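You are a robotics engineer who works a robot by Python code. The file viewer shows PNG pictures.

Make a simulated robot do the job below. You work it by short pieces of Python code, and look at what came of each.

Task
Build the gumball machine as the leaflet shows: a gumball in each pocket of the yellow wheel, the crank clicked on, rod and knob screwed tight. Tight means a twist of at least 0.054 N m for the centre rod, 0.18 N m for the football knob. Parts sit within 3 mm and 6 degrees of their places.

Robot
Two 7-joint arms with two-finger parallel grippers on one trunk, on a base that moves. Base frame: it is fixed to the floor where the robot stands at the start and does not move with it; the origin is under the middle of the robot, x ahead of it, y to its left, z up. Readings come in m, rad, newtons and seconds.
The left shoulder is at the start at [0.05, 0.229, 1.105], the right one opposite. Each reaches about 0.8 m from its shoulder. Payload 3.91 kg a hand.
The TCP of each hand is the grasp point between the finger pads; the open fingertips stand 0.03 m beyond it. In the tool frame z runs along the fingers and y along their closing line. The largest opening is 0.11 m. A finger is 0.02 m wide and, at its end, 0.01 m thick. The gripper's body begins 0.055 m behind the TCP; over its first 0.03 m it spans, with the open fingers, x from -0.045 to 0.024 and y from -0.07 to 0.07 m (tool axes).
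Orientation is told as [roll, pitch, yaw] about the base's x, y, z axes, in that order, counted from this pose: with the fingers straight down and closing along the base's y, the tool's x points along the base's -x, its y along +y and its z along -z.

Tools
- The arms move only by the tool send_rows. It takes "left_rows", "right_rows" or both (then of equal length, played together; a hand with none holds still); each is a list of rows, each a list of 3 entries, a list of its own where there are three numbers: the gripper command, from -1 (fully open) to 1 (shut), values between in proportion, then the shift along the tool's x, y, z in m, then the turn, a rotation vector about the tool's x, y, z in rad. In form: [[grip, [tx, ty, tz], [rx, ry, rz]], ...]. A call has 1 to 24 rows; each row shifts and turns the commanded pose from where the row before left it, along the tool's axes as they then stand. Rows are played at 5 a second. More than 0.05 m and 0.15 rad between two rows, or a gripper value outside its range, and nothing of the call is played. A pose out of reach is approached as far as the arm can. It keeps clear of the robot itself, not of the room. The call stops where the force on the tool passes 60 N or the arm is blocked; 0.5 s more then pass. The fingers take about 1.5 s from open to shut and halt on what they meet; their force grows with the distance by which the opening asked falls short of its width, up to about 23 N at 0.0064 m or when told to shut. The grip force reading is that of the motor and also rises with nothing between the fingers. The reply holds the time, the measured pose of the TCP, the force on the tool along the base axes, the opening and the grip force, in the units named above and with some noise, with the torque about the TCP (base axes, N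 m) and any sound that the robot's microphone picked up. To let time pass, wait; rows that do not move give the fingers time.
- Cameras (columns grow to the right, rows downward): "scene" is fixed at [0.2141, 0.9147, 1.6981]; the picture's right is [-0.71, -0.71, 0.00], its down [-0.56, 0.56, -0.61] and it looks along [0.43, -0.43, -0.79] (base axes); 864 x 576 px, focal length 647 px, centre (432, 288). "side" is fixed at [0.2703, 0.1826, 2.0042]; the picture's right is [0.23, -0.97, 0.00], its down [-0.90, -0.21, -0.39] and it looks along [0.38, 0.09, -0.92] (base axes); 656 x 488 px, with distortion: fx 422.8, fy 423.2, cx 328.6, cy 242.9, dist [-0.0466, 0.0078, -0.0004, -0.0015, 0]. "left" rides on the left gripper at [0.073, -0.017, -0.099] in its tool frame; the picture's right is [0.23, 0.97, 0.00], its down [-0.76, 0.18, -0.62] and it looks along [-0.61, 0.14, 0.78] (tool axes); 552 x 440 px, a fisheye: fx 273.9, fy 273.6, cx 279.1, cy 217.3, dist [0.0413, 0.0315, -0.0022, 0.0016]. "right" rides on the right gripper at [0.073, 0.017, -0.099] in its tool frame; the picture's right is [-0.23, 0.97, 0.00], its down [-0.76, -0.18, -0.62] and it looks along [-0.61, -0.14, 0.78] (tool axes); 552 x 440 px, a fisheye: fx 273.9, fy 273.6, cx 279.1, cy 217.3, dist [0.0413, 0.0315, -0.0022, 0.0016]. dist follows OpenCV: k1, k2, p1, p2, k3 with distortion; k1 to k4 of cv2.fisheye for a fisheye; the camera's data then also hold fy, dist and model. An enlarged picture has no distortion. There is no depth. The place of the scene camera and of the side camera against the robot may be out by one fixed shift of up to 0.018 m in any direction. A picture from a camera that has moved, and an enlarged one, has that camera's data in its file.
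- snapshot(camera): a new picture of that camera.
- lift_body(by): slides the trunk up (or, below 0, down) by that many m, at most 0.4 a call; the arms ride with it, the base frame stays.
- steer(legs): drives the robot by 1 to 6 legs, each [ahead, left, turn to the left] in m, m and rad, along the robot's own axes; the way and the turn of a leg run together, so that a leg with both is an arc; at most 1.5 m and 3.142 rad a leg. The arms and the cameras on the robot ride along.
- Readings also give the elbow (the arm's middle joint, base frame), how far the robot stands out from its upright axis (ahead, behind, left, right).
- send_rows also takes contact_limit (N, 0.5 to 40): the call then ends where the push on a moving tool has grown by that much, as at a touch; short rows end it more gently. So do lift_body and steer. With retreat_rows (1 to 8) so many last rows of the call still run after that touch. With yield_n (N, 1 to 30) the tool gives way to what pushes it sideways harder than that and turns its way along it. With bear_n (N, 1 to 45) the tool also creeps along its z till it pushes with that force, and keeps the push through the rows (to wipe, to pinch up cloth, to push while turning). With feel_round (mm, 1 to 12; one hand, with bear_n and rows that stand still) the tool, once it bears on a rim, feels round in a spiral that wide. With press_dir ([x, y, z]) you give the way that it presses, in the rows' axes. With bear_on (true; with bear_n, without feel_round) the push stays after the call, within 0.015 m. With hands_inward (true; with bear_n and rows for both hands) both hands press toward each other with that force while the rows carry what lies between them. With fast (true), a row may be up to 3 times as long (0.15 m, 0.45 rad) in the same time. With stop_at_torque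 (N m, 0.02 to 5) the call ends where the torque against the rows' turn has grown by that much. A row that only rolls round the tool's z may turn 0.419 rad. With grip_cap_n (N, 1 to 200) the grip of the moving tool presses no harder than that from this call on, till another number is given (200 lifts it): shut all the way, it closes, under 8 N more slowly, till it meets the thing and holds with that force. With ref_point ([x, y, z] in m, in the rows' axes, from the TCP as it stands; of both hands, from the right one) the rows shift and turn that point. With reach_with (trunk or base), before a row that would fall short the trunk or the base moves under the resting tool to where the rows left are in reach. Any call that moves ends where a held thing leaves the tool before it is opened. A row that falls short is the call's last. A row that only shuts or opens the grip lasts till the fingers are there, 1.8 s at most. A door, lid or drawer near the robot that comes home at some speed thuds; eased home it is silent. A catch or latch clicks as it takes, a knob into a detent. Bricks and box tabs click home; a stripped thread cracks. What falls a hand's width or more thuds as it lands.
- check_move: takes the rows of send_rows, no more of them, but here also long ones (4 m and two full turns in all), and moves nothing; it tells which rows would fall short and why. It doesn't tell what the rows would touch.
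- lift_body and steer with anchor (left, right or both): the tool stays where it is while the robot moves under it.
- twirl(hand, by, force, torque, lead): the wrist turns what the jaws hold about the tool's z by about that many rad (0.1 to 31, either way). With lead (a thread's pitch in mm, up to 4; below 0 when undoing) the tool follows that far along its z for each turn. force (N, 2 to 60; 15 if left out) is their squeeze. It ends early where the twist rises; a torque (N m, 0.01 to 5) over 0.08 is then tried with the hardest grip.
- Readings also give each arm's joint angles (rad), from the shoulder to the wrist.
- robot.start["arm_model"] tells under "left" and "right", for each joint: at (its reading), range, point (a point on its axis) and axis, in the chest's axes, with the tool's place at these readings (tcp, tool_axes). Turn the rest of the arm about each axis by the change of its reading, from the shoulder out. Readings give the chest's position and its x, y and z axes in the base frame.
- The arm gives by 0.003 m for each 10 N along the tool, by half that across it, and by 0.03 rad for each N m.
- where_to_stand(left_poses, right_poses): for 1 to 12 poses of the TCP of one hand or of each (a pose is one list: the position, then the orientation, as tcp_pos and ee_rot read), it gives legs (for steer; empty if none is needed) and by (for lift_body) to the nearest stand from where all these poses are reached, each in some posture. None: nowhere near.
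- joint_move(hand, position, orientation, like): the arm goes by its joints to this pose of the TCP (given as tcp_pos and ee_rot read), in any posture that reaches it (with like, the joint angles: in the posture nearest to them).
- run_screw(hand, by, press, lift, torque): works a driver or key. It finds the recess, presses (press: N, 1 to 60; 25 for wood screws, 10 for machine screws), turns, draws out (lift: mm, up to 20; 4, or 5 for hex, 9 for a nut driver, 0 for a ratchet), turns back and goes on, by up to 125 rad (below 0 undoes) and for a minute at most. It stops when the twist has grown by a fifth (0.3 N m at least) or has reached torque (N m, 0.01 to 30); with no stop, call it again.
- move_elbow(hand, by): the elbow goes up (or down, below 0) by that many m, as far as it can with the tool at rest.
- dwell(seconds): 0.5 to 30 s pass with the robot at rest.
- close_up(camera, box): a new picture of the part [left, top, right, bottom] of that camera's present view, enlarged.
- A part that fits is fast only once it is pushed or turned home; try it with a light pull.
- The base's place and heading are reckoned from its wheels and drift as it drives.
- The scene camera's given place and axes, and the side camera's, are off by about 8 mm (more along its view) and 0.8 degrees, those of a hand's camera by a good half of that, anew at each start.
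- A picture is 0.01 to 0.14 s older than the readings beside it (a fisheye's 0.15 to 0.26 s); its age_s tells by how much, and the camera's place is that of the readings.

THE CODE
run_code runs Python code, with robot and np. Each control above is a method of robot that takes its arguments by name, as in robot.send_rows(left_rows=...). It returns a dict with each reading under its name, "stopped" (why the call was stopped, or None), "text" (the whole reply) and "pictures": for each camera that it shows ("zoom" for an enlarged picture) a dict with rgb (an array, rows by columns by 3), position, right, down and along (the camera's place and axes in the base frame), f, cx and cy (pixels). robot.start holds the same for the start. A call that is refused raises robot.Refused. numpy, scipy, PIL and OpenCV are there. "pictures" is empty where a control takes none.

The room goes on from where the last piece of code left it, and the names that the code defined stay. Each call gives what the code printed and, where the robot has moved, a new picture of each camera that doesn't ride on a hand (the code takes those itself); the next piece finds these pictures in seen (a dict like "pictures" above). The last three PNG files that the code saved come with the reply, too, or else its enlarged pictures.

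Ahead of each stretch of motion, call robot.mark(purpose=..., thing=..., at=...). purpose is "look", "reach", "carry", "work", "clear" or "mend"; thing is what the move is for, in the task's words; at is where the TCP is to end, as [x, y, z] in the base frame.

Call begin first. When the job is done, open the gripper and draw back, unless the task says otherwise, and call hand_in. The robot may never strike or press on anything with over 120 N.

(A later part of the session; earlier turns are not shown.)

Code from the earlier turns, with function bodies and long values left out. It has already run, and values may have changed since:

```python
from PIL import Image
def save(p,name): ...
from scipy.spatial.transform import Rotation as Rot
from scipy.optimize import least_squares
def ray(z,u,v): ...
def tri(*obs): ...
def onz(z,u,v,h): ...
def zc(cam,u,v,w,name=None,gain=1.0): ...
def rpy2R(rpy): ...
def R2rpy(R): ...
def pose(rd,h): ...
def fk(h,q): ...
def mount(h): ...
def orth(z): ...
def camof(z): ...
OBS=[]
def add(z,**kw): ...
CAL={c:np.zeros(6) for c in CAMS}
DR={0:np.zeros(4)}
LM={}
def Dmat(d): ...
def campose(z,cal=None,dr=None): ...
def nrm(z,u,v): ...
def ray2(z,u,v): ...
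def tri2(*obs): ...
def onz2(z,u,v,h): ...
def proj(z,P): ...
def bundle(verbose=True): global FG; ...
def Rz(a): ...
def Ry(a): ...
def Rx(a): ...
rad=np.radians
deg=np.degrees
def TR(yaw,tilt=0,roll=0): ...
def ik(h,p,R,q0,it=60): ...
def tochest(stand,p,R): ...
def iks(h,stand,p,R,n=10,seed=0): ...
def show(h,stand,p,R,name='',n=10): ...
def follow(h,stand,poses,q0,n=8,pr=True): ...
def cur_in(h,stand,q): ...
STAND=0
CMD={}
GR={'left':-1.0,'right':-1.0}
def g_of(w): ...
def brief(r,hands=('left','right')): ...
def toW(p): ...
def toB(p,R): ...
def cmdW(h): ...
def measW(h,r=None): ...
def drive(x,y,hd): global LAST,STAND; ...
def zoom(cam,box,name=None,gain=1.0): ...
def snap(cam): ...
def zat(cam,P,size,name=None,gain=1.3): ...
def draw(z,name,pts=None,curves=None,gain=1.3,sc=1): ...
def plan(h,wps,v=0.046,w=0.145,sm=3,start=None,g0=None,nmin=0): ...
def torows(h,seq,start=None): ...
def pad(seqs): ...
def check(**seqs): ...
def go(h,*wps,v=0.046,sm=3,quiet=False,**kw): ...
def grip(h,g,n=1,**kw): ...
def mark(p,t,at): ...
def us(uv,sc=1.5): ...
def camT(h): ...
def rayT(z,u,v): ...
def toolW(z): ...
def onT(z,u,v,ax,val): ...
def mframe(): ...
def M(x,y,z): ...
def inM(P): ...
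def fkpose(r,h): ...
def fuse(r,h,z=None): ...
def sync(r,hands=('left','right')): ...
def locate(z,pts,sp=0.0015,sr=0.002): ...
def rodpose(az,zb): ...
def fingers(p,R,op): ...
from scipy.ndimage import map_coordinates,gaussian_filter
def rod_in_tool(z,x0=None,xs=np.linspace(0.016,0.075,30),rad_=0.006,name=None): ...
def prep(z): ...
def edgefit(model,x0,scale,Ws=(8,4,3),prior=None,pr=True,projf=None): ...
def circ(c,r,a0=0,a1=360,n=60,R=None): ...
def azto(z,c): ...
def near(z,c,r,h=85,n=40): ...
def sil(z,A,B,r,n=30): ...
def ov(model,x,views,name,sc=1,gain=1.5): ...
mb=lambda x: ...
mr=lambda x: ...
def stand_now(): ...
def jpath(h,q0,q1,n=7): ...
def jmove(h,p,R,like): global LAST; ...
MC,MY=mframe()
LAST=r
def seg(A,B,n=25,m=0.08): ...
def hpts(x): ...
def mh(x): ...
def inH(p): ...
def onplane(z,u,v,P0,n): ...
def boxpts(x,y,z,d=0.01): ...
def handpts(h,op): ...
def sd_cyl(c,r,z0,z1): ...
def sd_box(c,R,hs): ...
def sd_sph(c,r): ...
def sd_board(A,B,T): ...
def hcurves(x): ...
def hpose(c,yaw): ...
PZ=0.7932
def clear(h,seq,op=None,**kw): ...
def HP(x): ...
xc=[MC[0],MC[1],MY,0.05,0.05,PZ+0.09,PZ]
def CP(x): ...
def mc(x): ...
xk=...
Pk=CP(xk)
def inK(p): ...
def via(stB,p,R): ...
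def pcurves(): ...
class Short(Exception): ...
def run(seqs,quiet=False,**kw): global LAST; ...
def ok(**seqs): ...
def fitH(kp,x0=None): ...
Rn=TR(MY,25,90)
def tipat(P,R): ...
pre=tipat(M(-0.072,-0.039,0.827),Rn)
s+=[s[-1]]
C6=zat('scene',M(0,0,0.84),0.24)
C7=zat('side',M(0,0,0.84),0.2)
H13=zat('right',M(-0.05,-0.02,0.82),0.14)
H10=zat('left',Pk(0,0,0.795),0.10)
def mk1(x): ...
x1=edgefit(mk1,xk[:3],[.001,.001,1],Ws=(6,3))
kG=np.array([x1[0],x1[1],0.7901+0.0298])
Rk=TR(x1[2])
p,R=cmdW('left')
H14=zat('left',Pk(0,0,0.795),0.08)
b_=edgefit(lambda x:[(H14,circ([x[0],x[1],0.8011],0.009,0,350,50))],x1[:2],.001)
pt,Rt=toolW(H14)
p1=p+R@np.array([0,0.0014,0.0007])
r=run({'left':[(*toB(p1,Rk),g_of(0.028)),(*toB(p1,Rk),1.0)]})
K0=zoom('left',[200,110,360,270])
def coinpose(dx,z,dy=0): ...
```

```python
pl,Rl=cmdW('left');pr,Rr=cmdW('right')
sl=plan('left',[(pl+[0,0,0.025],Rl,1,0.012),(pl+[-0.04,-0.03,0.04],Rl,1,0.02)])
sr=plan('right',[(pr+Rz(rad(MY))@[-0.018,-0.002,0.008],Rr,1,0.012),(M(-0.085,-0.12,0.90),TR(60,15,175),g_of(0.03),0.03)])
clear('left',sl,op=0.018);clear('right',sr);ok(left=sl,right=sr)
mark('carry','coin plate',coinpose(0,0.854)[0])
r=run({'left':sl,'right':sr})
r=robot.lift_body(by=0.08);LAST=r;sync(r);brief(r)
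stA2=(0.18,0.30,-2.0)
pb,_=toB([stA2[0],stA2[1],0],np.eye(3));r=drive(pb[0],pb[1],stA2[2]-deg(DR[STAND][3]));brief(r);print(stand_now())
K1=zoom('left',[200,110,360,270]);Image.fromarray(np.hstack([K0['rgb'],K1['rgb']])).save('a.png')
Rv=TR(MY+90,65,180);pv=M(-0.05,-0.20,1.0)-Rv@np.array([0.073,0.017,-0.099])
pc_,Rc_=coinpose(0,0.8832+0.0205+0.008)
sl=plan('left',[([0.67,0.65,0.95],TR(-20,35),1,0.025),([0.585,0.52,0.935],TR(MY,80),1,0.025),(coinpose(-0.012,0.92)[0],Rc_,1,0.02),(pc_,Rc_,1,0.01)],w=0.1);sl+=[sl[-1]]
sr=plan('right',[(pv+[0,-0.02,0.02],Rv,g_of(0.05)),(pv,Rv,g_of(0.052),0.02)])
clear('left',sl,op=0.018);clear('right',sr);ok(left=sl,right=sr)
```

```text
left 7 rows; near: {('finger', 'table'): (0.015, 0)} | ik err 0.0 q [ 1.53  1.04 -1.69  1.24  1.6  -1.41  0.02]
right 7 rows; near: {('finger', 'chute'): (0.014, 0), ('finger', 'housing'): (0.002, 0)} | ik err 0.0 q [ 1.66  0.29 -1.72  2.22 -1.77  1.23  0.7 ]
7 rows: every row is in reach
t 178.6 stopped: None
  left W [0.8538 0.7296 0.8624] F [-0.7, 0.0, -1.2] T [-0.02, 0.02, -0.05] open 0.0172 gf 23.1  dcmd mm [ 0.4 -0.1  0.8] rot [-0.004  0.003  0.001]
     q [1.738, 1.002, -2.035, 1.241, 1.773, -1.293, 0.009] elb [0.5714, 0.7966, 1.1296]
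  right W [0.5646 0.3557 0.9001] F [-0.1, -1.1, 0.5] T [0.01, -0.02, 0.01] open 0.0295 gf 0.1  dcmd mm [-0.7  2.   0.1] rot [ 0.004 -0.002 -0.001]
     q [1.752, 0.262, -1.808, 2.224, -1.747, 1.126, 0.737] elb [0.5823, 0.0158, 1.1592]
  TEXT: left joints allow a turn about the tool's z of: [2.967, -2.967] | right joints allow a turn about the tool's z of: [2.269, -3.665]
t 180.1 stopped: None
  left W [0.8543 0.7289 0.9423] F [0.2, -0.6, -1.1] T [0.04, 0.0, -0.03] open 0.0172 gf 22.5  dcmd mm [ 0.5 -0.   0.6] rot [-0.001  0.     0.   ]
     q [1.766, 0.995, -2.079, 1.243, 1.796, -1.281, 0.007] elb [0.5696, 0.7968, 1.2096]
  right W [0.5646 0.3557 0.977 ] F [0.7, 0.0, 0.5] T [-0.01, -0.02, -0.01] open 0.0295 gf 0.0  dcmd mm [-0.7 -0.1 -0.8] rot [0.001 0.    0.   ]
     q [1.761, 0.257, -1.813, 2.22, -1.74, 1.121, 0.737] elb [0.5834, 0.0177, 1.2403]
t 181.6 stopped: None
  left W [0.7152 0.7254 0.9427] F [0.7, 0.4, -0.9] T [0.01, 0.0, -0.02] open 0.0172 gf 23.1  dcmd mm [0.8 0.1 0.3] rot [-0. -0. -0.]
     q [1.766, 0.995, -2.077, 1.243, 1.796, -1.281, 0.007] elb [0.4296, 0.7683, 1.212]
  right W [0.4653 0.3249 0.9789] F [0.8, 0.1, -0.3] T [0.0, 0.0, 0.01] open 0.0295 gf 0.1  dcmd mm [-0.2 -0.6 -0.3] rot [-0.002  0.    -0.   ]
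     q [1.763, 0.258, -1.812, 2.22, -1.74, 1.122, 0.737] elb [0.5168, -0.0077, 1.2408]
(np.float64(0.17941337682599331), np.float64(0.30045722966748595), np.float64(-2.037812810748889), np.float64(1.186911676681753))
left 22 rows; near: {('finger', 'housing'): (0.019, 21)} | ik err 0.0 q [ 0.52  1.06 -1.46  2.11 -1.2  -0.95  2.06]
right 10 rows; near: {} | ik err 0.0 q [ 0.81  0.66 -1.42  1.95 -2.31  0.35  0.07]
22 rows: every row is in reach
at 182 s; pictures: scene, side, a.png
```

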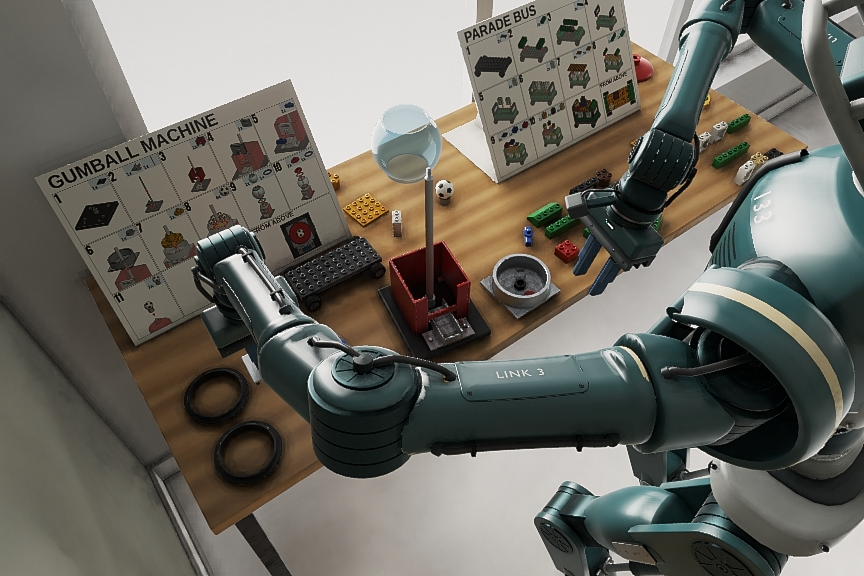

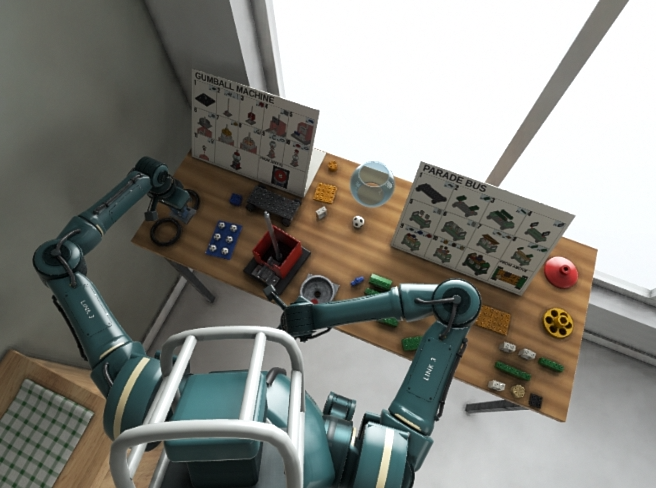

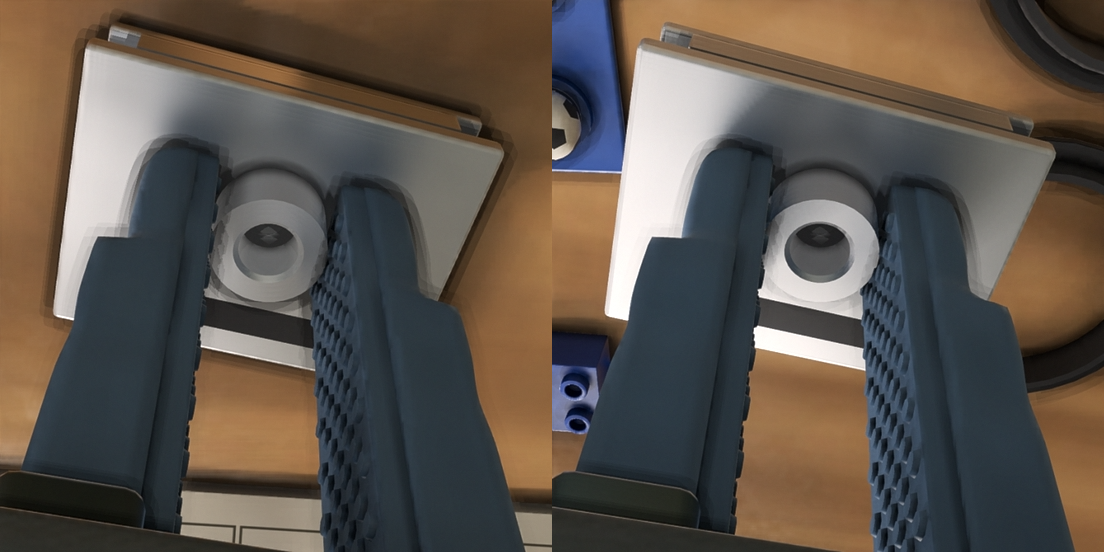

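```python
STUDS=['g8a','g8b','g8c','g8d','g6a','g6b','sla','slb','ra','rb','rc','rd','h8a','h8b','h8c','h8d','brn','bla','blb','g4a','g4b','k6a','k6b','ypa','ypb','ypc','ypd','w1a','w1b','w2a','w2b','wa','wb','wc','wd','cha','chb','chc']
def ringscore(z,P,off):
    im=prep(z);a=np.linspace(0,2*np.pi,20,endpoint=False);U=np.stack([np.cos(a),np.sin(a),0*a],1);c=proj(z,P)[0];J=np.stack([proj(z,P+[1e-3,0,0])[0]-c,proj(z,P+[0,1e-3,0])[0]-c],1)/1e-3
    def samp(r):
        Q=c+(off[:,None,:]+r*U[None,:,:2])@J.T
        return np.stack([map_coordinates(im[...,k],[Q[...,1],Q[...,0]],order=1,mode='nearest') for k in range(3)],-1)
    d=lambda a,b:np.sqrt(np.linalg.norm(samp(a)-samp(b),axis=-1))
    return d(.0033,.0025).mean(1)+0.7*d(.0042,.0050).mean(1)-0.8*d(.0034,.0041).mean(1),c,J
def reloc(cams=('left','right'),rng=0.009,show=None):
    found=[]
    for h in cams:
        f=snap(h);pc,Rc=campose(f);vis=[]
        for k in STUDS:
            d=LM[k]-pc;n=np.linalg.norm(d);u,v=proj(f,LM[k])[0]
            if (d@Rc[:,2])/n>0.62 and 25<u<527 and 20<v<255 and -d[2]/n>0.5 and n<0.6: vis.append((k,u,v,n))
        while vis:
            k0,u0,v0,n0=vis[0];grp=[x for x in vis if abs(x[1]-u0)<70 and abs(x[2]-v0)<70];vis=[x for x in vis if x not in grp]
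            g=np.array([x[1:3] for x in grp]);c=(g.min(0)+g.max(0))/2;w=int(max(92,(g.max(0)-g.min(0)).max()+50));l=int(np.clip(c[0]-w/2,0,552-w));t=int(np.clip(c[1]-w/2,0,440-w))
            z=zoom(h,[l,t,l+w,t+w]);found+=[(z,x[0]) for x in grp if np.all(np.abs(proj(z,LM[x[0]])[0]-276)<250)]
    g=np.arange(-rng,rng+1e-6,0.0004);off=np.stack(np.meshgrid(g,g,indexing='ij'),-1).reshape(-1,2);S=[ringscore(z,LM[k],off) for z,k in found];n=0;rep=[]
    for h in cams:
        I=[i for i,(z,k) in enumerate(found) if z['cam']==h]
        if len(I)<2: continue
        tot=gaussian_filter(sum(S[i][0] for i in I).reshape(len(g),-1),1.0).ravel();o=off[tot.argmax()];m=np.linalg.norm(off-o,axis=1)<0.0016
        for i in I:
            z,k=found[i];s,c,J=S[i];j=np.where(m)[0][s[m].argmax()];fine=off[j]+off[np.abs(off).max(1)<0.0021]/5;sf=ringscore(z,LM[k],fine)[0];oo=fine[sf.argmax()];q=(sf.max()-np.median(s))/s.std()
            if q>3.5 and np.linalg.norm(oo-o)<0.0015: OBS.append((z,k,tuple(c+J@oo)));n+=1;rep.append((h[0],k,np.round(oo*1000,1).tolist()))
    print(n,'of',len(found),rep)
    if n: drift()
    Image.fromarray(np.zeros((8,8,3),np.uint8)).save('a.png')
    return found
def drift():
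    O=[(z,k,uv) for z,k,uv in OBS if z.get('stand')==STAND and 'cam' in z];d0=DR[STAND].copy()
    def res(x):
        dr=dict(DR);dr[STAND]=x;o=[]
        for z,k,uv in O:
            p,R=campose(z,CAL,dr);X=R.T@(LM[k]-p);o+=list((X[:2]/X[2]-nrm(z,*uv)[:2])*X[2]/0.0005)
        return np.r_[o,(x-d0)/[.01,.01,.0003,.006]]
    s=least_squares(res,d0,x_scale=.001,loss='soft_l1');DR[STAND]=s.x;print('drift',d0,'->',s.x,'rms mm',round(0.5*np.sqrt(np.mean(s.fun[:-4]**2)),2))
fd=reloc()
for i,z in enumerate(list({id(z):z for z,k in fd}.values())[:2]): draw(z,'ab'[i]+'.png',LM)
```

```text
13 of 13 [('l', 'bla', [1.2, -2.4]), ('l', 'blb', [0.6, -2.7]), ('l', 'cha', [0.6, -3.1]), ('l', 'chb', [0.4, -3.7]), ('r', 'g8a', [0.1, -0.5]), ('r', 'g6a', [0.4, -0.6]), ('r', 'g6b', [0.1, -0.5]), ('r', 'sla', [0.6, -0.6]), ('r', 'slb', [0.3, -0.2]), ('r', 'ra', [0.2, -0.6]), ('r', 'rb', [0.2, -0.2]), ('r', 'rc', [0.3, -0.1]), ('r', 'rd', [0.4, -0.3])]
drift [0.0026 0.0081 0.     0.003 ] -> [0.0017 0.0091 0.0002 0.0049] rms mm 0.82
at 182 s; pictures: a.png, b.png
```

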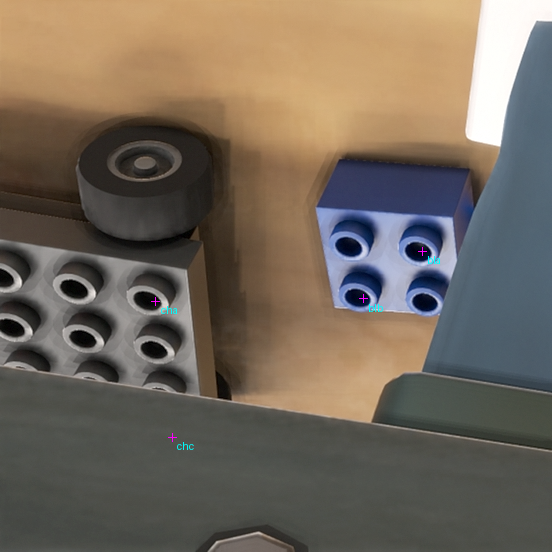

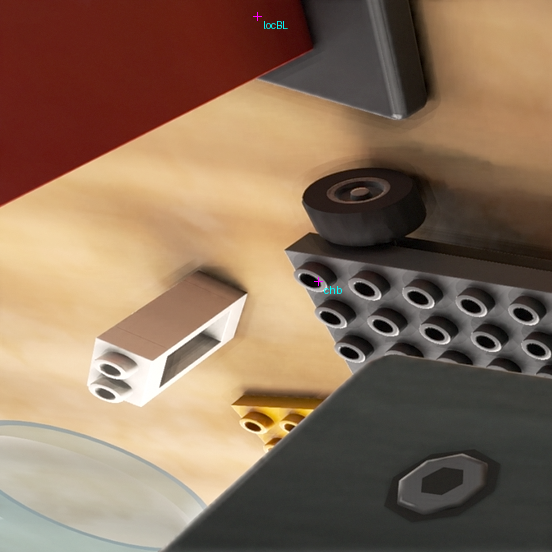

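```python
OBS[:]=[o for o in OBS if not(o[0].get('stand')==STAND and o[0].get('cam')=='left')]
sl=plan('left',[([0.67,0.65,0.95],TR(-20,35),1,0.025),([0.585,0.52,0.935],TR(MY,80),1,0.025),(coinpose(-0.012,0.92)[0],Rc_,1,0.02),(pc_,Rc_,1,0.01)],w=0.1);sl+=[sl[-1]]
sr=plan('right',[(pv+[0,-0.02,0.02],Rv,g_of(0.05)),(pv,Rv,g_of(0.052),0.02)],v=0.03,w=0.1)
r=run({'left':sl,'right':sr});sync(r)
K2=zoom('left',[200,110,360,270])
V1=zat('right',M(-0.048,-0.01,0.90),0.09);V2=zat('left',M(-0.05,0,0.885),0.10)
draw(V1,'a.png',None,hcurves(xc),sc=1.5);draw(V2,'b.png',None,hcurves(xc),sc=1.5)
Image.fromarray(np.hstack([K0['rgb'],K2['rgb']])).save('c.png')
```

```text
t 186.1 stopped: None
  left W [0.6102 0.4645 0.911 ] F [0.1, 0.1, -1.2] T [0.06, 0.0, 0.0] open 0.0172 gf 22.8  dcmd mm [ 2.  -1.4 -0.7] rot [-0.    -0.004  0.002]
     q [1.016, 0.998, -2.053, 2.096, -1.115, -1.201, 2.183] elb [0.395, 0.7653, 1.0849]
  right W [0.575  0.3271 0.8901] F [0.2, 0.2, -0.2] T [-0.01, -0.03, 0.01] open 0.0521 gf 0.0  dcmd mm [ 0.1 -0.6 -1.9] rot [-0.002  0.004  0.002]
     q [0.956, 0.665, -1.604, 1.937, -2.52, 0.258, 0.372] elb [0.4207, -0.1189, 1.0392]
  TEXT: left joints allow a turn about the tool's z of: [5.236, -0.873] | right joints allow a turn about the tool's z of: [3.84, -3.665]
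at 186 s; pictures: scene, side, a.png, b.png, c.png
```

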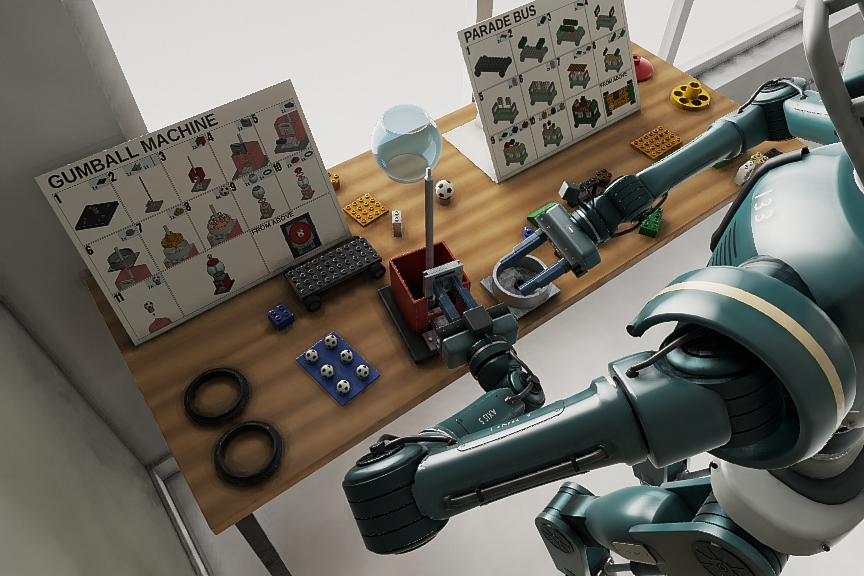

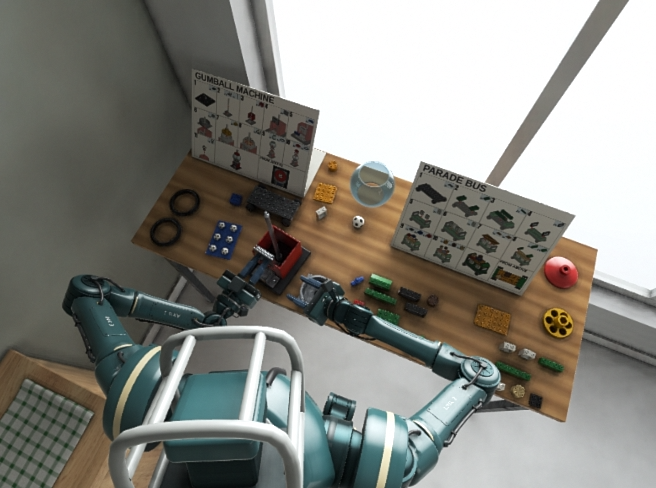

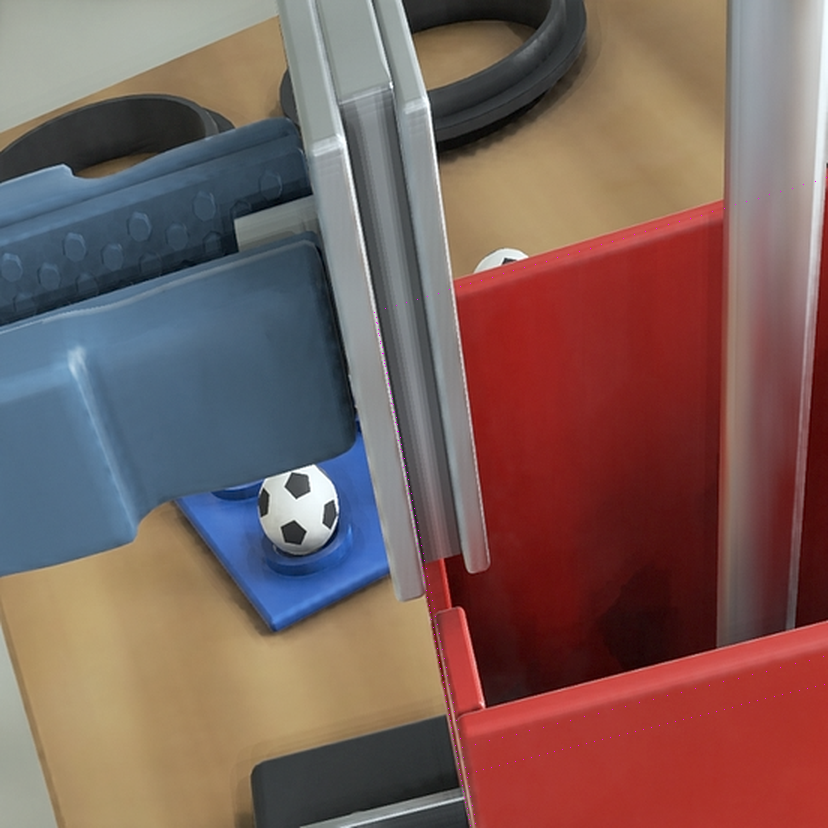

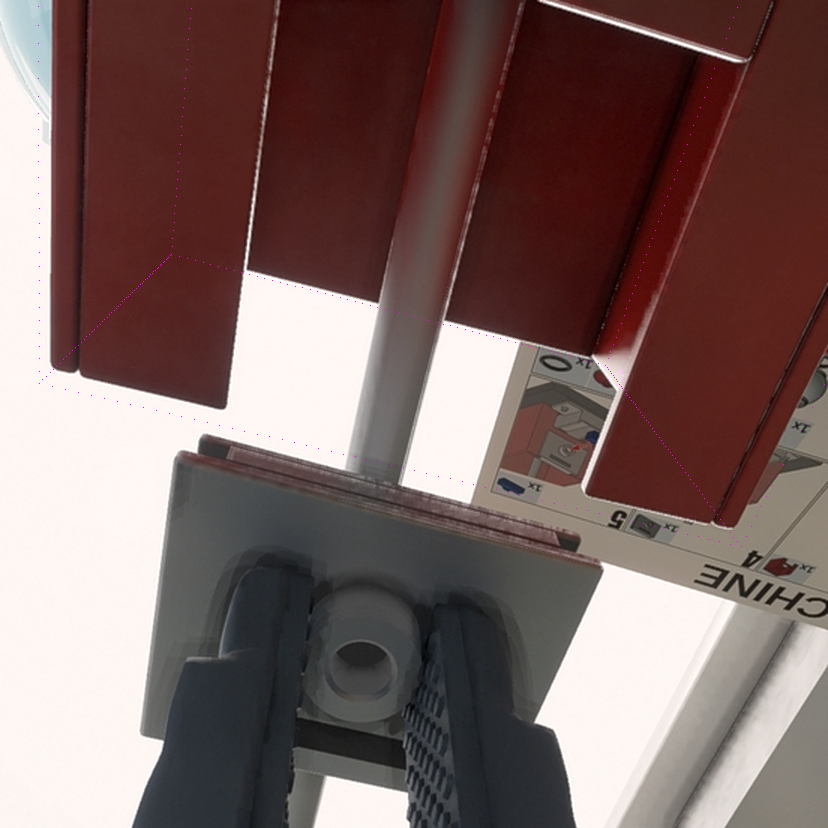

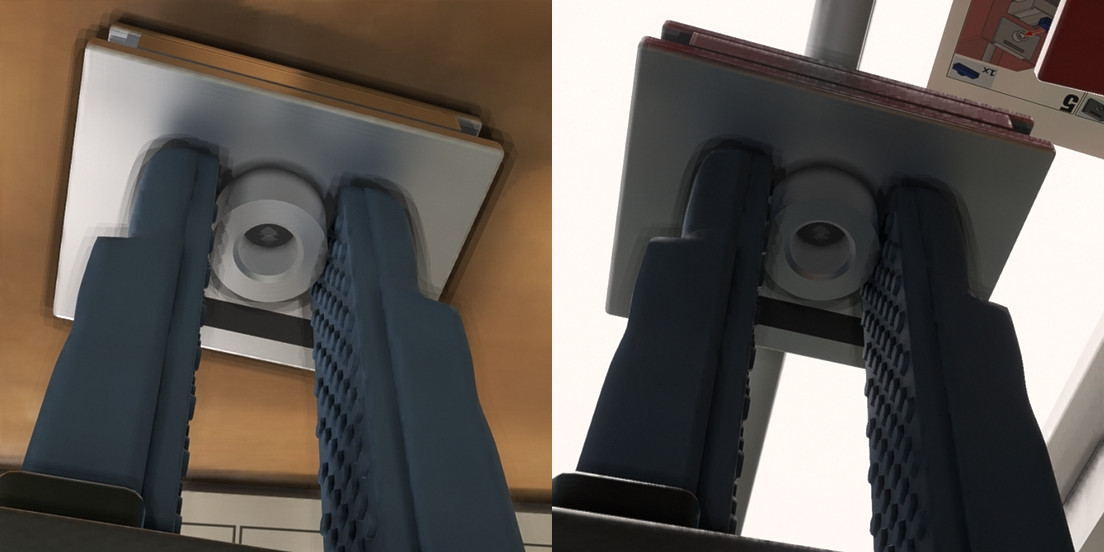

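```python
ex,ey=Rz(rad(MY))[:,0],Rz(rad(MY))[:,1]
def onMy(z,uv,y,sc=1.5): return inM(onplane(z,*us(uv,sc),M(0,y,0),ey))
def onMx(z,uv,x,sc=1.5): return inM(onplane(z,*us(uv,sc),M(x,0,0),ex))
pf=onMy(V1,(437,611),-0.026);pb_=onMy(V1,(463,607),-0.026);print('post',pf,pb_)
g1=onMy(V1,(425,561),-0.0255);g2=onMy(V1,(460,555),-0.0255);print('groove bottom',g1,g2)
t1=onMy(V1,(340,102),-0.0255);t2=onMy(V1,(392,86),-0.0255);print('groove top',t1,t2)
print('flanges bottom',onMy(V1,(398,600),-0.032),onMy(V1,(423,596),-0.032),onMy(V1,(468,572),-0.03),onMy(V1,(490,569),-0.03))
print('flanges top',onMy(V1,(314,147),-0.032),onMy(V1,(343,140),-0.032),onMy(V1,(404,106),-0.03),onMy(V1,(428,100),-0.03))
for x0 in(-0.05,-0.049):
    print('posts',onMx(V2,(227,408),x0),onMx(V2,(587,492),x0),'outer',onMx(V2,(52,369),x0),onMx(V2,(738,526),x0))
    print('plate',onMx(V2,(176,458),x0-0.0046),onMx(V2,(602,568),x0-0.0046),'top',onMx(V2,(141,735),x0-0.0046),'core',onMx(V2,(232,446),x0+0.004),onMx(V2,(556,531),x0+0.004))
V3=zat('side',M(-0.048,0,0.90),0.10,'a.png');V4=zat('scene',M(-0.048,0,0.90),0.12,'b.png')
```

```text
post [-0.0497 -0.026   0.8849] [-0.0463 -0.026   0.8845]
groove bottom [-0.0501 -0.0255  0.8916] [-0.0456 -0.0255  0.8911]
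groove top [-0.0502 -0.0255  0.9389] [-0.0451 -0.0255  0.9389]
flanges bottom [-0.0543 -0.032   0.8919] [-0.0512 -0.032   0.8915] [-0.0451 -0.03    0.8917] [-0.0424 -0.03    0.8913]
flanges top [-0.0535 -0.032   0.9388] [-0.0506 -0.032   0.9386] [-0.0444 -0.03    0.9389] [-0.0421 -0.03    0.9388]
posts [-0.05   -0.0255  0.8808] [-0.05    0.0252  0.8807] outer [-0.05   -0.0483  0.8811] [-0.05    0.0482  0.8805]
plate [-0.0546 -0.0309  0.8872] [-0.0546  0.03    0.8891] top [-0.0546 -0.0324  0.9337] core [-0.046  -0.0246  0.887 ] [-0.046   0.0242  0.8885]
posts [-0.049  -0.0256  0.8811] [-0.049   0.0256  0.881 ] outer [-0.049  -0.0486  0.8814] [-0.049   0.0487  0.8808]
plate [-0.0536 -0.0311  0.8876] [-0.0536  0.0303  0.8895] top [-0.0536 -0.0325  0.9344] core [-0.045  -0.0246  0.8874] [-0.045   0.0245  0.8889]
at 186 s; pictures: a.png, b.png
```

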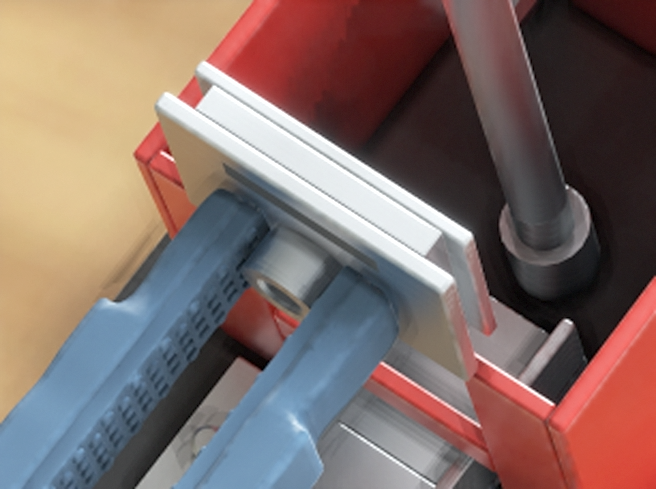

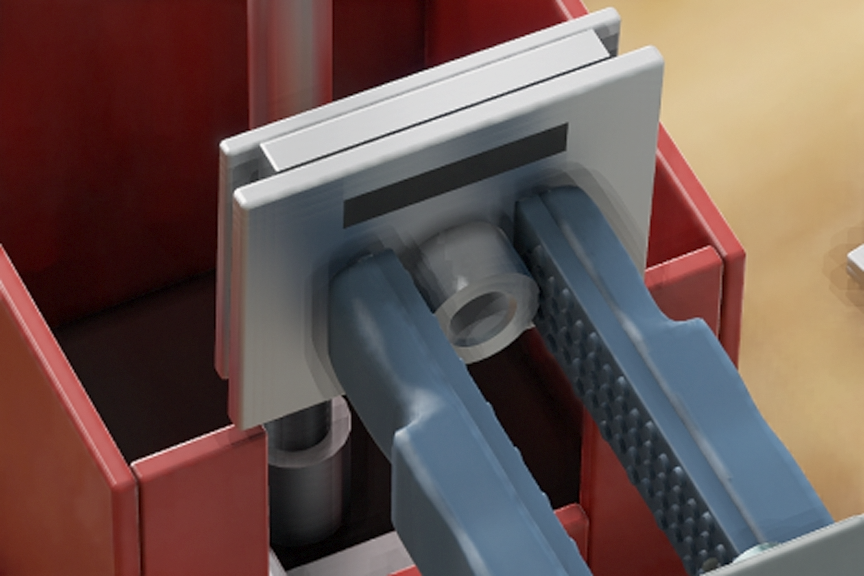

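```python
a=tri2((V4,237,195),(V3,159,97));b=tri2((V4,659,51),(V3,452,279));print(inM(a[0]),a[1],inM(b[0]),b[1])
a=tri2((V4,262,145),(V3,213,87));b=tri2((V4,592,30),(V3,442,236));print('core back',inM(a[0]),a[1],inM(b[0]),b[1])
print('housing corners',inM(tri2((V4,119,490),(V3,136,156))[0]),inM(tri2((V4,742,257),(V3,566,437))[0]))
print('post corners',inM(tri2((V4,132,467),(V3,161,152))[0]),inM(tri2((V4,710,248),(V3,556,406))[0]))
pt,Rt=cmdW('left');print(inM(pt+0.03*Rt[:,2]),deg(Rot.from_matrix(Rz(-rad(MY))@Rt@TR(0,90).T).as_rotvec()))
```

```text
[-0.051   0.031   0.9392] [0.0, 0.0] [-0.0497 -0.0327  0.9363] [0.0006, 0.0006]
core back [-0.0441  0.0242  0.9389] [0.0001, 0.0001] [-0.0437 -0.0261  0.9369] [0.0002, 0.0002]
housing corners [-0.0496  0.0493  0.8823] [-0.0489 -0.0497  0.8804]
post corners [-0.0464  0.046   0.882 ] [-0.0459 -0.0454  0.8819]
[-0.052  -0.0004  0.9109] [ 0.1073 -0.1573  0.0934]
at 186 s; pictures: none, as the robot has not moved
```

```python
pt,Rt=cmdW('left');R1=Rot.from_rotvec(-rad(1.9)*ex).as_matrix()@Rt;p1=pt+0.0008*ey
r=go('left',(p1-[0,0,0.002],R1,1,0.001),(p1-[0,0,0.012],R1,1,0.002),(p1-[0,0,0.052],R1,1,0.005),(p1-[0,0,0.061],R1,1,0.002),sm=1,contact_limit=5)
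print(inM(cmdW('left')[0])-inM(pt))
V1=zat('right',M(-0.048,-0.01,0.87),0.11,'a.png');V4=zat('scene',M(-0.048,0,0.86),0.14,'b.png');V2=zat('left',M(-0.05,0,0.85),0.11,'c.png',1.8)
```

```text
t 189.0 stopped: stopped in row 12 (left hand): the force on the tool changed by as much as was asked; the commanded pose now lies on the row's line, as far along as the tool got
  left W [0.6099 0.4685 0.8954] F [0.0, -0.2, -0.2] T [-0.01, 0.03, -0.01] open 0.0163 gf 22.8  dcmd mm [-0.1  2.9 45.5] rot [ 0.    -0.002 -0.001]
     q [1.007, 0.976, -2.075, 2.053, -1.141, -1.218, 2.253] elb [0.3983, 0.7626, 1.0777]
  TEXT: left joints allow a turn about the tool's z of: [5.411, -0.698] | stopped in row 12 (left hand): the force on the tool changed by as much as was asked; the commanded pose now lies on the row's line, as far along as the tool got
[-0.0014  0.0027 -0.0146]
at 189 s; pictures: scene, side, a.png, b.png, c.png
```

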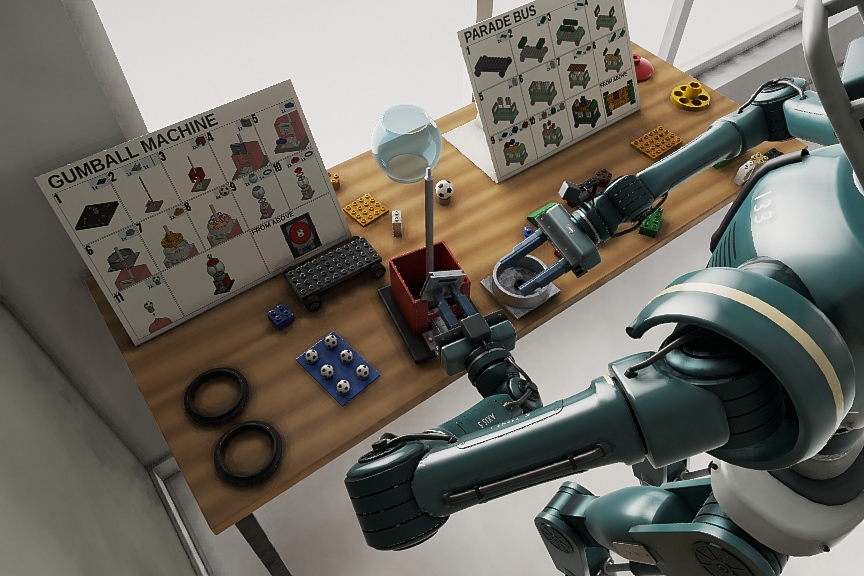

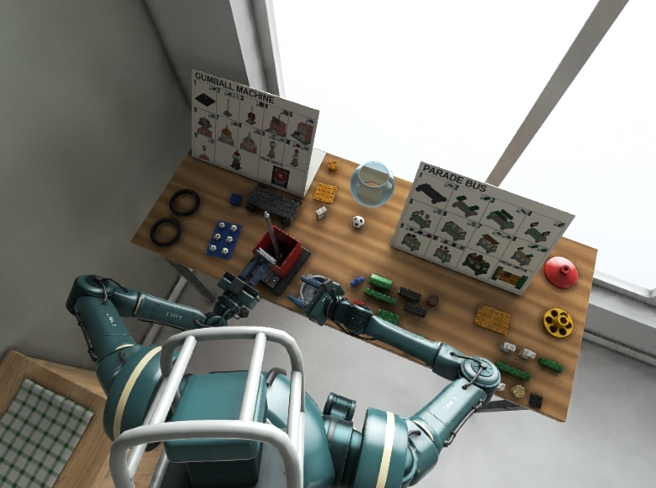

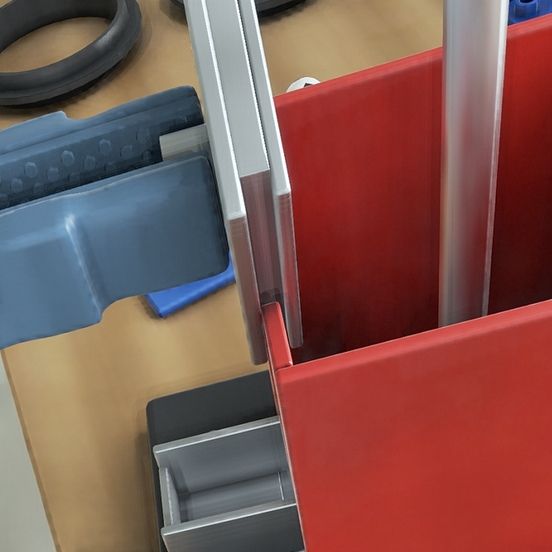

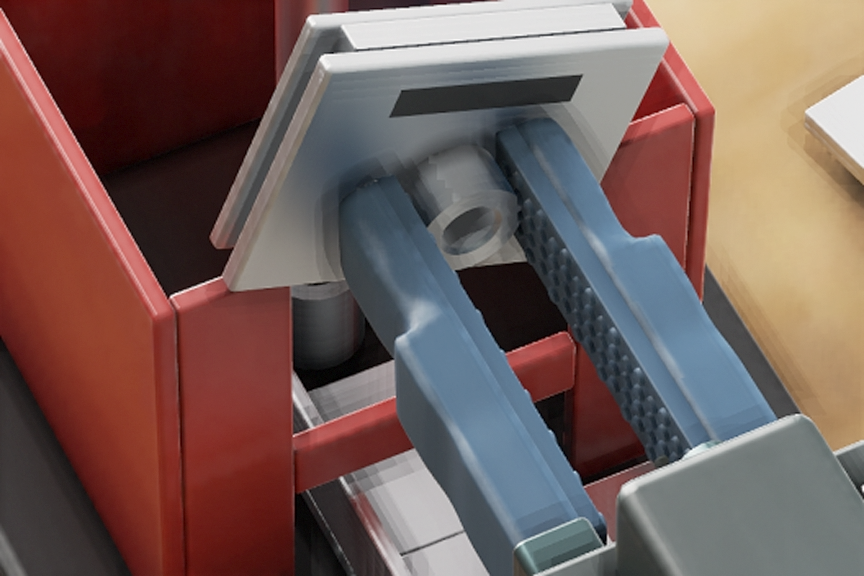

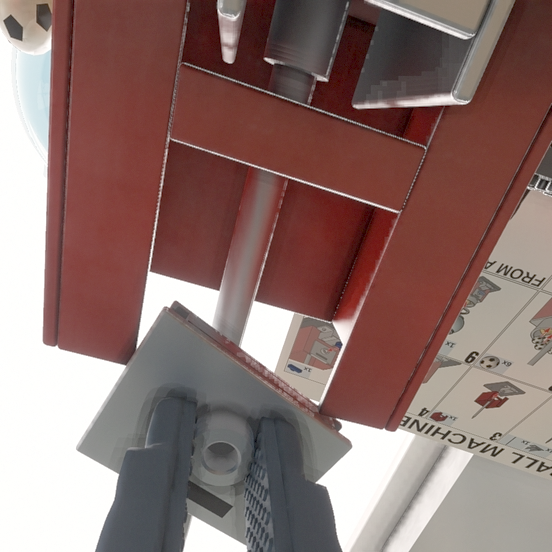

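```python
def projT(z,P):
    p,R=camT(z['cam']);X=(np.atleast_2d(P)-p)@R;return np.stack([z['cx']+z['f']*X[:,0]/X[:,2],z['cy']+z['f']*X[:,1]/X[:,2]],1)
def coinT(z,pts,x0=(0,0,0.031,0,0,0)):
    # plate in the tool frame: tool x is down the plate, y to its left
    def P(x,q): return x[:3]+Rot.from_rotvec(x[3:]).as_matrix()@np.array(q)
    s=least_squares(lambda x:np.r_[np.concatenate([projT(z,P(x,q))[0]-uv for q,uv in pts]),x[3:5]/0.02],np.array(x0,float),x_scale=[.001]*3+[.02]*3);print('plate in tool',s.x[:3],deg(s.x[3:]),np.round(s.fun,1));return s.x
x0_=coinT(K0,[((.0203,-.0321,0),(84,46)),((.0203,.0321,0),(504,149)),((-.0288,-.0321,0),(53,317)),((0,0,-.011),(269,251))])
K3=zoom('left',[200,110,360,270],'a.png',1.8)
x3=coinT(V2,[((.0203,-.0321,0),(165,308)),((.0203,.0321,0),(353,444)),((-.0288,-.0321,0),(76,448)),((0,0,-.011),(222,459))],x0=(0,0,.031,0,0,-.3))
```

```text
plate in tool [-0.0001  0.0002  0.0325] [0.3728 0.1764 1.1388] [ 0.5 -0.8 -0.4 -0.7  0.3  0.1 -0.5  1.4  0.3  0.2]
plate in tool [-0.001   0.0005  0.0335] [ 0.6396  1.1059 23.3677] [-0.1  0.1  0.1  0.9 -0.1  0.6  0.2 -1.6  0.6  1. ]
at 189 s; pictures: a.png
```

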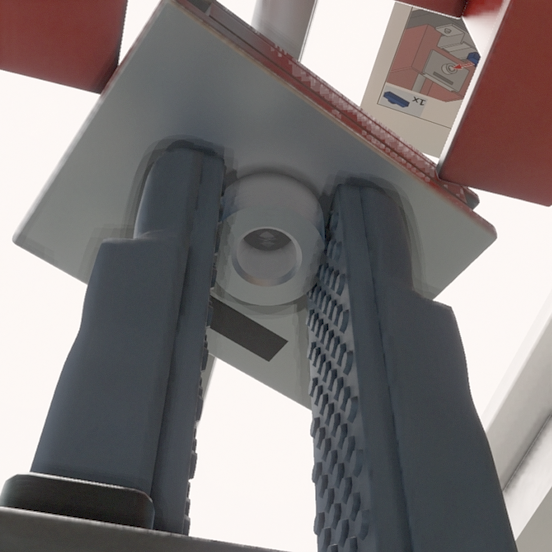

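```python
HT=PZ+0.09
def HF(y,z): return M(-0.05,y,z)
sync(LAST,['left'])
pt,Rt=locate(V2,[(HF(-0.026,HT),(130,364)),(HF(0.026,HT),(318,414)),(HF(-0.026,PZ+0.028),(183,63)),(HF(0.026,PZ+0.028),(427,148)),(HF(-0.026,PZ+0.04),(170,138)),(HF(0.026,PZ+0.04),(400,210))],sp=0.002)
print(inM(pt+Rt@x3[:3]))
CMD['left']=toB(pt,Rt)
Rpl=TR(MY,90)
def coin_goal(xT,P): R=Rpl@Rot.from_rotvec(xT[3:]*[0.5,0.5,1]).as_matrix().T;return P-R@xT[:3],R
b0=inM(pt+Rt@x3[:3])
pg,Rg=coin_goal(x3,M(b0[0],0,HT+0.0205+0.003))
from scipy.spatial.transform import Slerp
Rh_=Slerp([0,1],Rot.from_matrix([Rt,Rg]))([0.25]).as_matrix()[0]
mark('mend','coin plate',pg)
s=plan('left',[(pt+[0,0,0.006],Rh_,1,0.003),(pg,Rg,1,0.006)],w=0.2,sm=2);s+=[s[-1]]*2;print(len(s));ok(left=s)
r=run({'left':s});sync(r,['left'])
V1=zat('right',M(-0.048,-0.01,0.895),0.08);V2=zat('left',M(-0.05,0,0.885),0.085)
draw(V1,'a.png',None,None,sc=1.5);draw(V2,'b.png',None,None,sc=1.5,gain=1.7)
```

```text
locate [-0.0026  0.0001 -0.0012 -0.0007  0.0009 -0.0004] res [ 3.2  2.  -1.2 -1.3 -1.5 -1.8  0.3 -0.3 -0.8 -0.6  0.   2.2]
[-0.0525  0.0019  0.8961]
11
11 rows: every row is in reach
t 191.5 stopped: None
  left W [0.6096 0.4647 0.9064] F [0.5, 0.3, -0.3] T [0.02, 0.03, 0.0] open 0.0161 gf 22.6  dcmd mm [ 3.8 -0.9  0.7] rot [ 0.002  0.001 -0.   ]
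     q [0.979, 0.995, -2.018, 2.086, -1.124, -1.197, 2.585] elb [0.3902, 0.7686, 1.0776]
  TEXT: left joints allow a turn about the tool's z of: [5.76, -0.349]
at 192 s; pictures: scene, side, a.png, b.png
```

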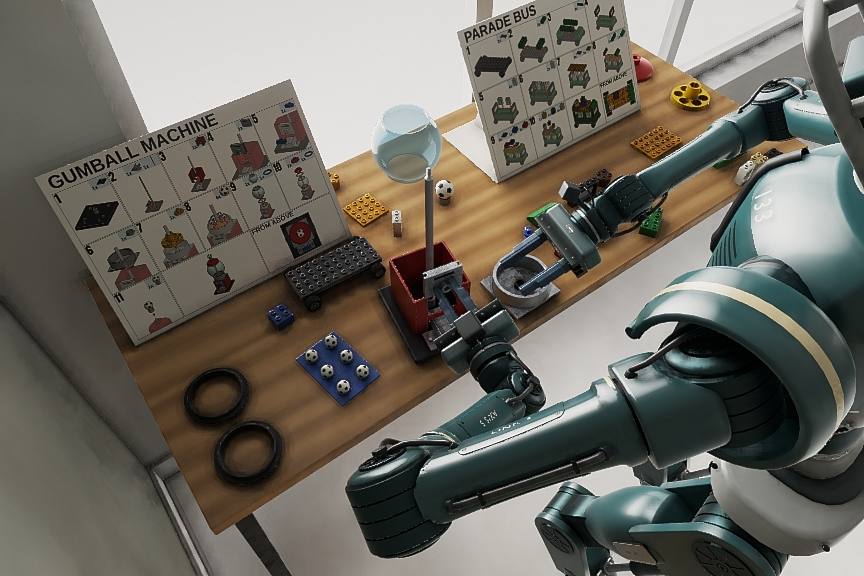

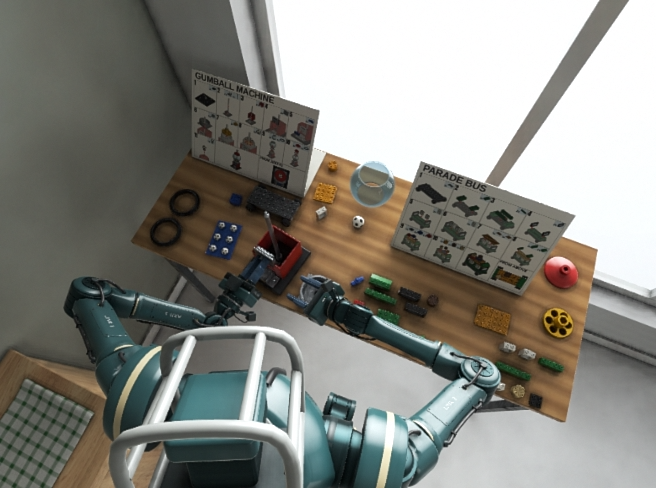

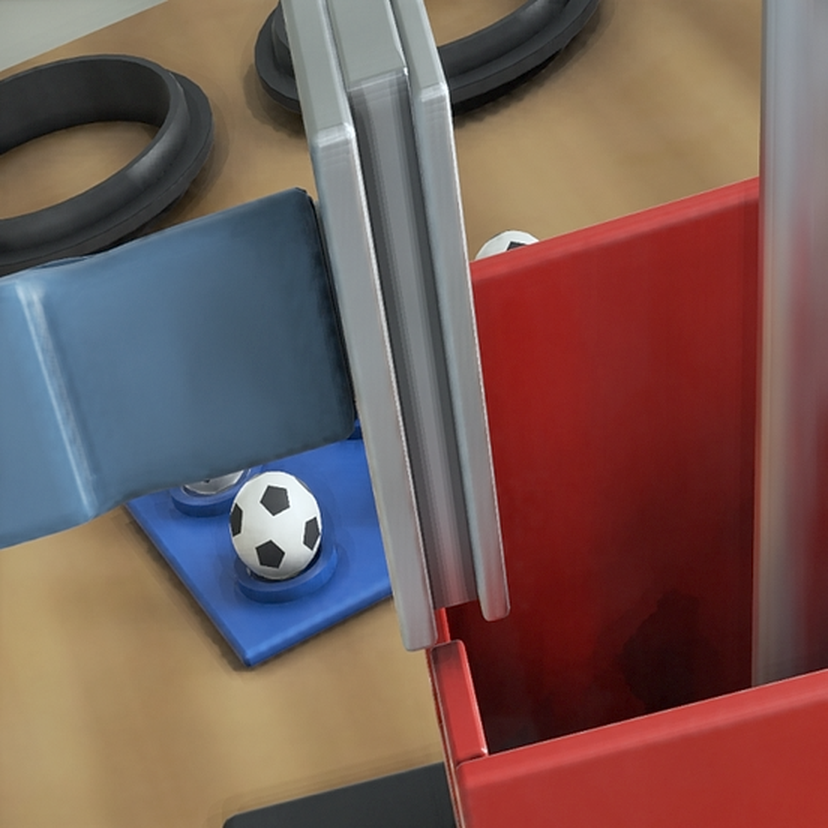

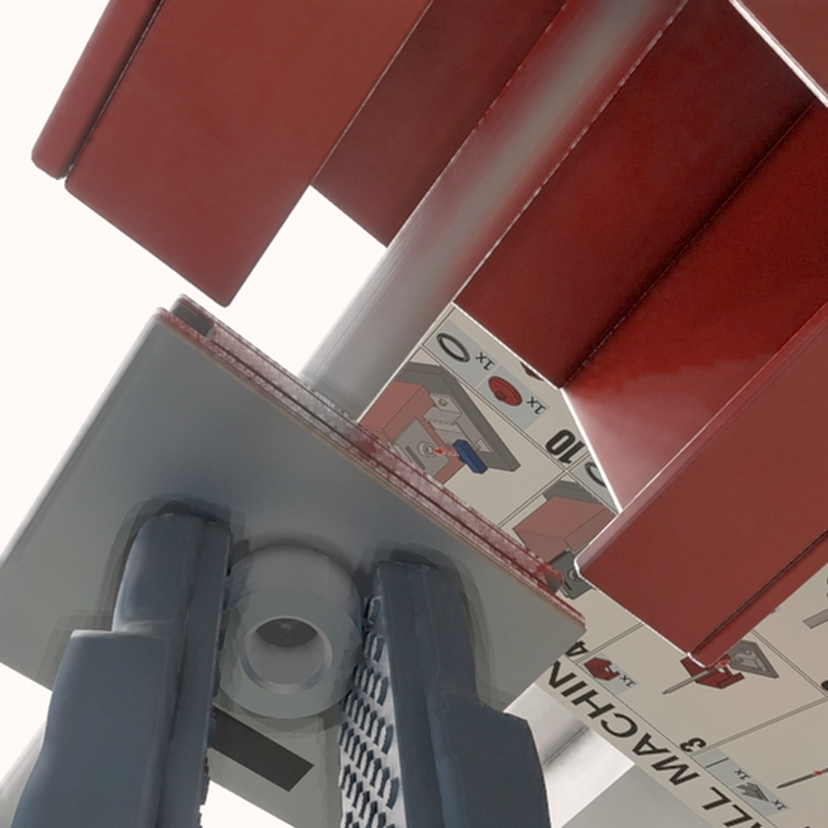

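```python
pf=onMy(V1,(431,649),-0.026);pb_=onMy(V1,(464,642),-0.026);print('post',pf,pb_)
g1=onMy(V1,(436,609),-0.0255);g2=onMy(V1,(476,601),-0.0255);print('groove bottom',g1,g2)
print('flanges bottom',onMy(V1,(404,650),-0.032),onMy(V1,(436,645),-0.032),onMy(V1,(483,619),-0.03),onMy(V1,(510,614),-0.03))
print('flanges top',onMy(V1,(315,138),-0.032),onMy(V1,(354,130),-0.032),onMy(V1,(416,94),-0.03),onMy(V1,(448,86),-0.03))
dx=(onMy(V1,(436,645),-0.032)[0]+onMy(V1,(483,619),-0.03)[0])/2-(pf[0]+pb_[0])/2;print('dx',dx)
x0=-0.0482
print('posts',onMx(V2,(228,309),x0),onMx(V2,(580,572),x0),onMx(V2,(430,0),x0),onMx(V2,(828,318),x0),'outer',onMx(V2,(29,160),x0),onMx(V2,(712,671),x0))
xf=x0-0.0038+dx
print('plate',onMx(V2,(153,316),xf),onMx(V2,(587,632),xf),'side',onMx(V2,(0,562),xf),onMx(V2,(500,715),xf),'boss',onMx(V2,(288,655),xf-0.011))
```

```text
post [-0.0501 -0.026   0.8839] [-0.0463 -0.026   0.8837]
groove bottom [-0.0488 -0.0255  0.8881] [-0.0442 -0.0255  0.8878]
flanges bottom [-0.0531 -0.032   0.8889] [-0.0496 -0.032   0.8884] [-0.0439 -0.03    0.8886] [-0.0409 -0.03    0.8884]
flanges top [-0.0521 -0.032   0.9366] [-0.0487 -0.032   0.9363] [-0.0431 -0.03    0.9366] [-0.0403 -0.03    0.9364]
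dx 0.001440432977157305
posts [-0.0482 -0.0253  0.8827] [-0.0482  0.0271  0.8826] [-0.0482 -0.0256  0.8494] [-0.0482  0.0267  0.8455] outer [-0.0482 -0.0489  0.8827] [-0.0482  0.0514  0.8825]
plate [-0.0506 -0.0315  0.8873] [-0.0506  0.0326  0.8874] side [-0.0506 -0.0313  0.9225] [-0.0506  0.0325  0.9032] boss [-0.0616  0.0004  0.9068]
at 192 s; pictures: none, as the robot has not moved
```

```python
def turn_about(p,R,C,rv): Q=Rot.from_rotvec(rv).as_matrix();return C+Q@(p-C),Q@R
pt,Rt=cmdW('left');p1,R1=turn_about(pt,Rt,M(-0.048,0,0.888),-rad(0.7)*ey);p1=p1-0.0014*ex+0.0003*ey
s=plan('left',[(p1-[0,0,0.001],R1,1,0.001),(p1-[0,0,0.0035],R1,1,0.0015)],sm=1);s+=[s[-1]]*2
r=run({'left':s},contact_limit=3)
V1=zat('right',M(-0.048,-0.02,0.89),0.05);V2=zat('left',M(-0.05,0,0.885),0.085)
draw(V1,'a.png',None,None,sc=1.5);draw(V2,'b.png',None,None,sc=1.5,gain=1.7)
```

```text
t 192.9 stopped: None
  left W [0.6078 0.4651 0.9049] F [-1.3, 1.1, -0.7] T [0.02, 0.04, -0.01] open 0.0161 gf 22.7  dcmd mm [-0.3 -0.6  2.4] rot [-0.     0.006  0.003]
     q [0.969, 0.99, -2.018, 2.077, -1.14, -1.206, 2.597] elb [0.3913, 0.7663, 1.0774]
  TEXT: left joints allow a turn about the tool's z of: [5.76, -0.349]
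at 193 s; pictures: scene, side, a.png, b.png
```

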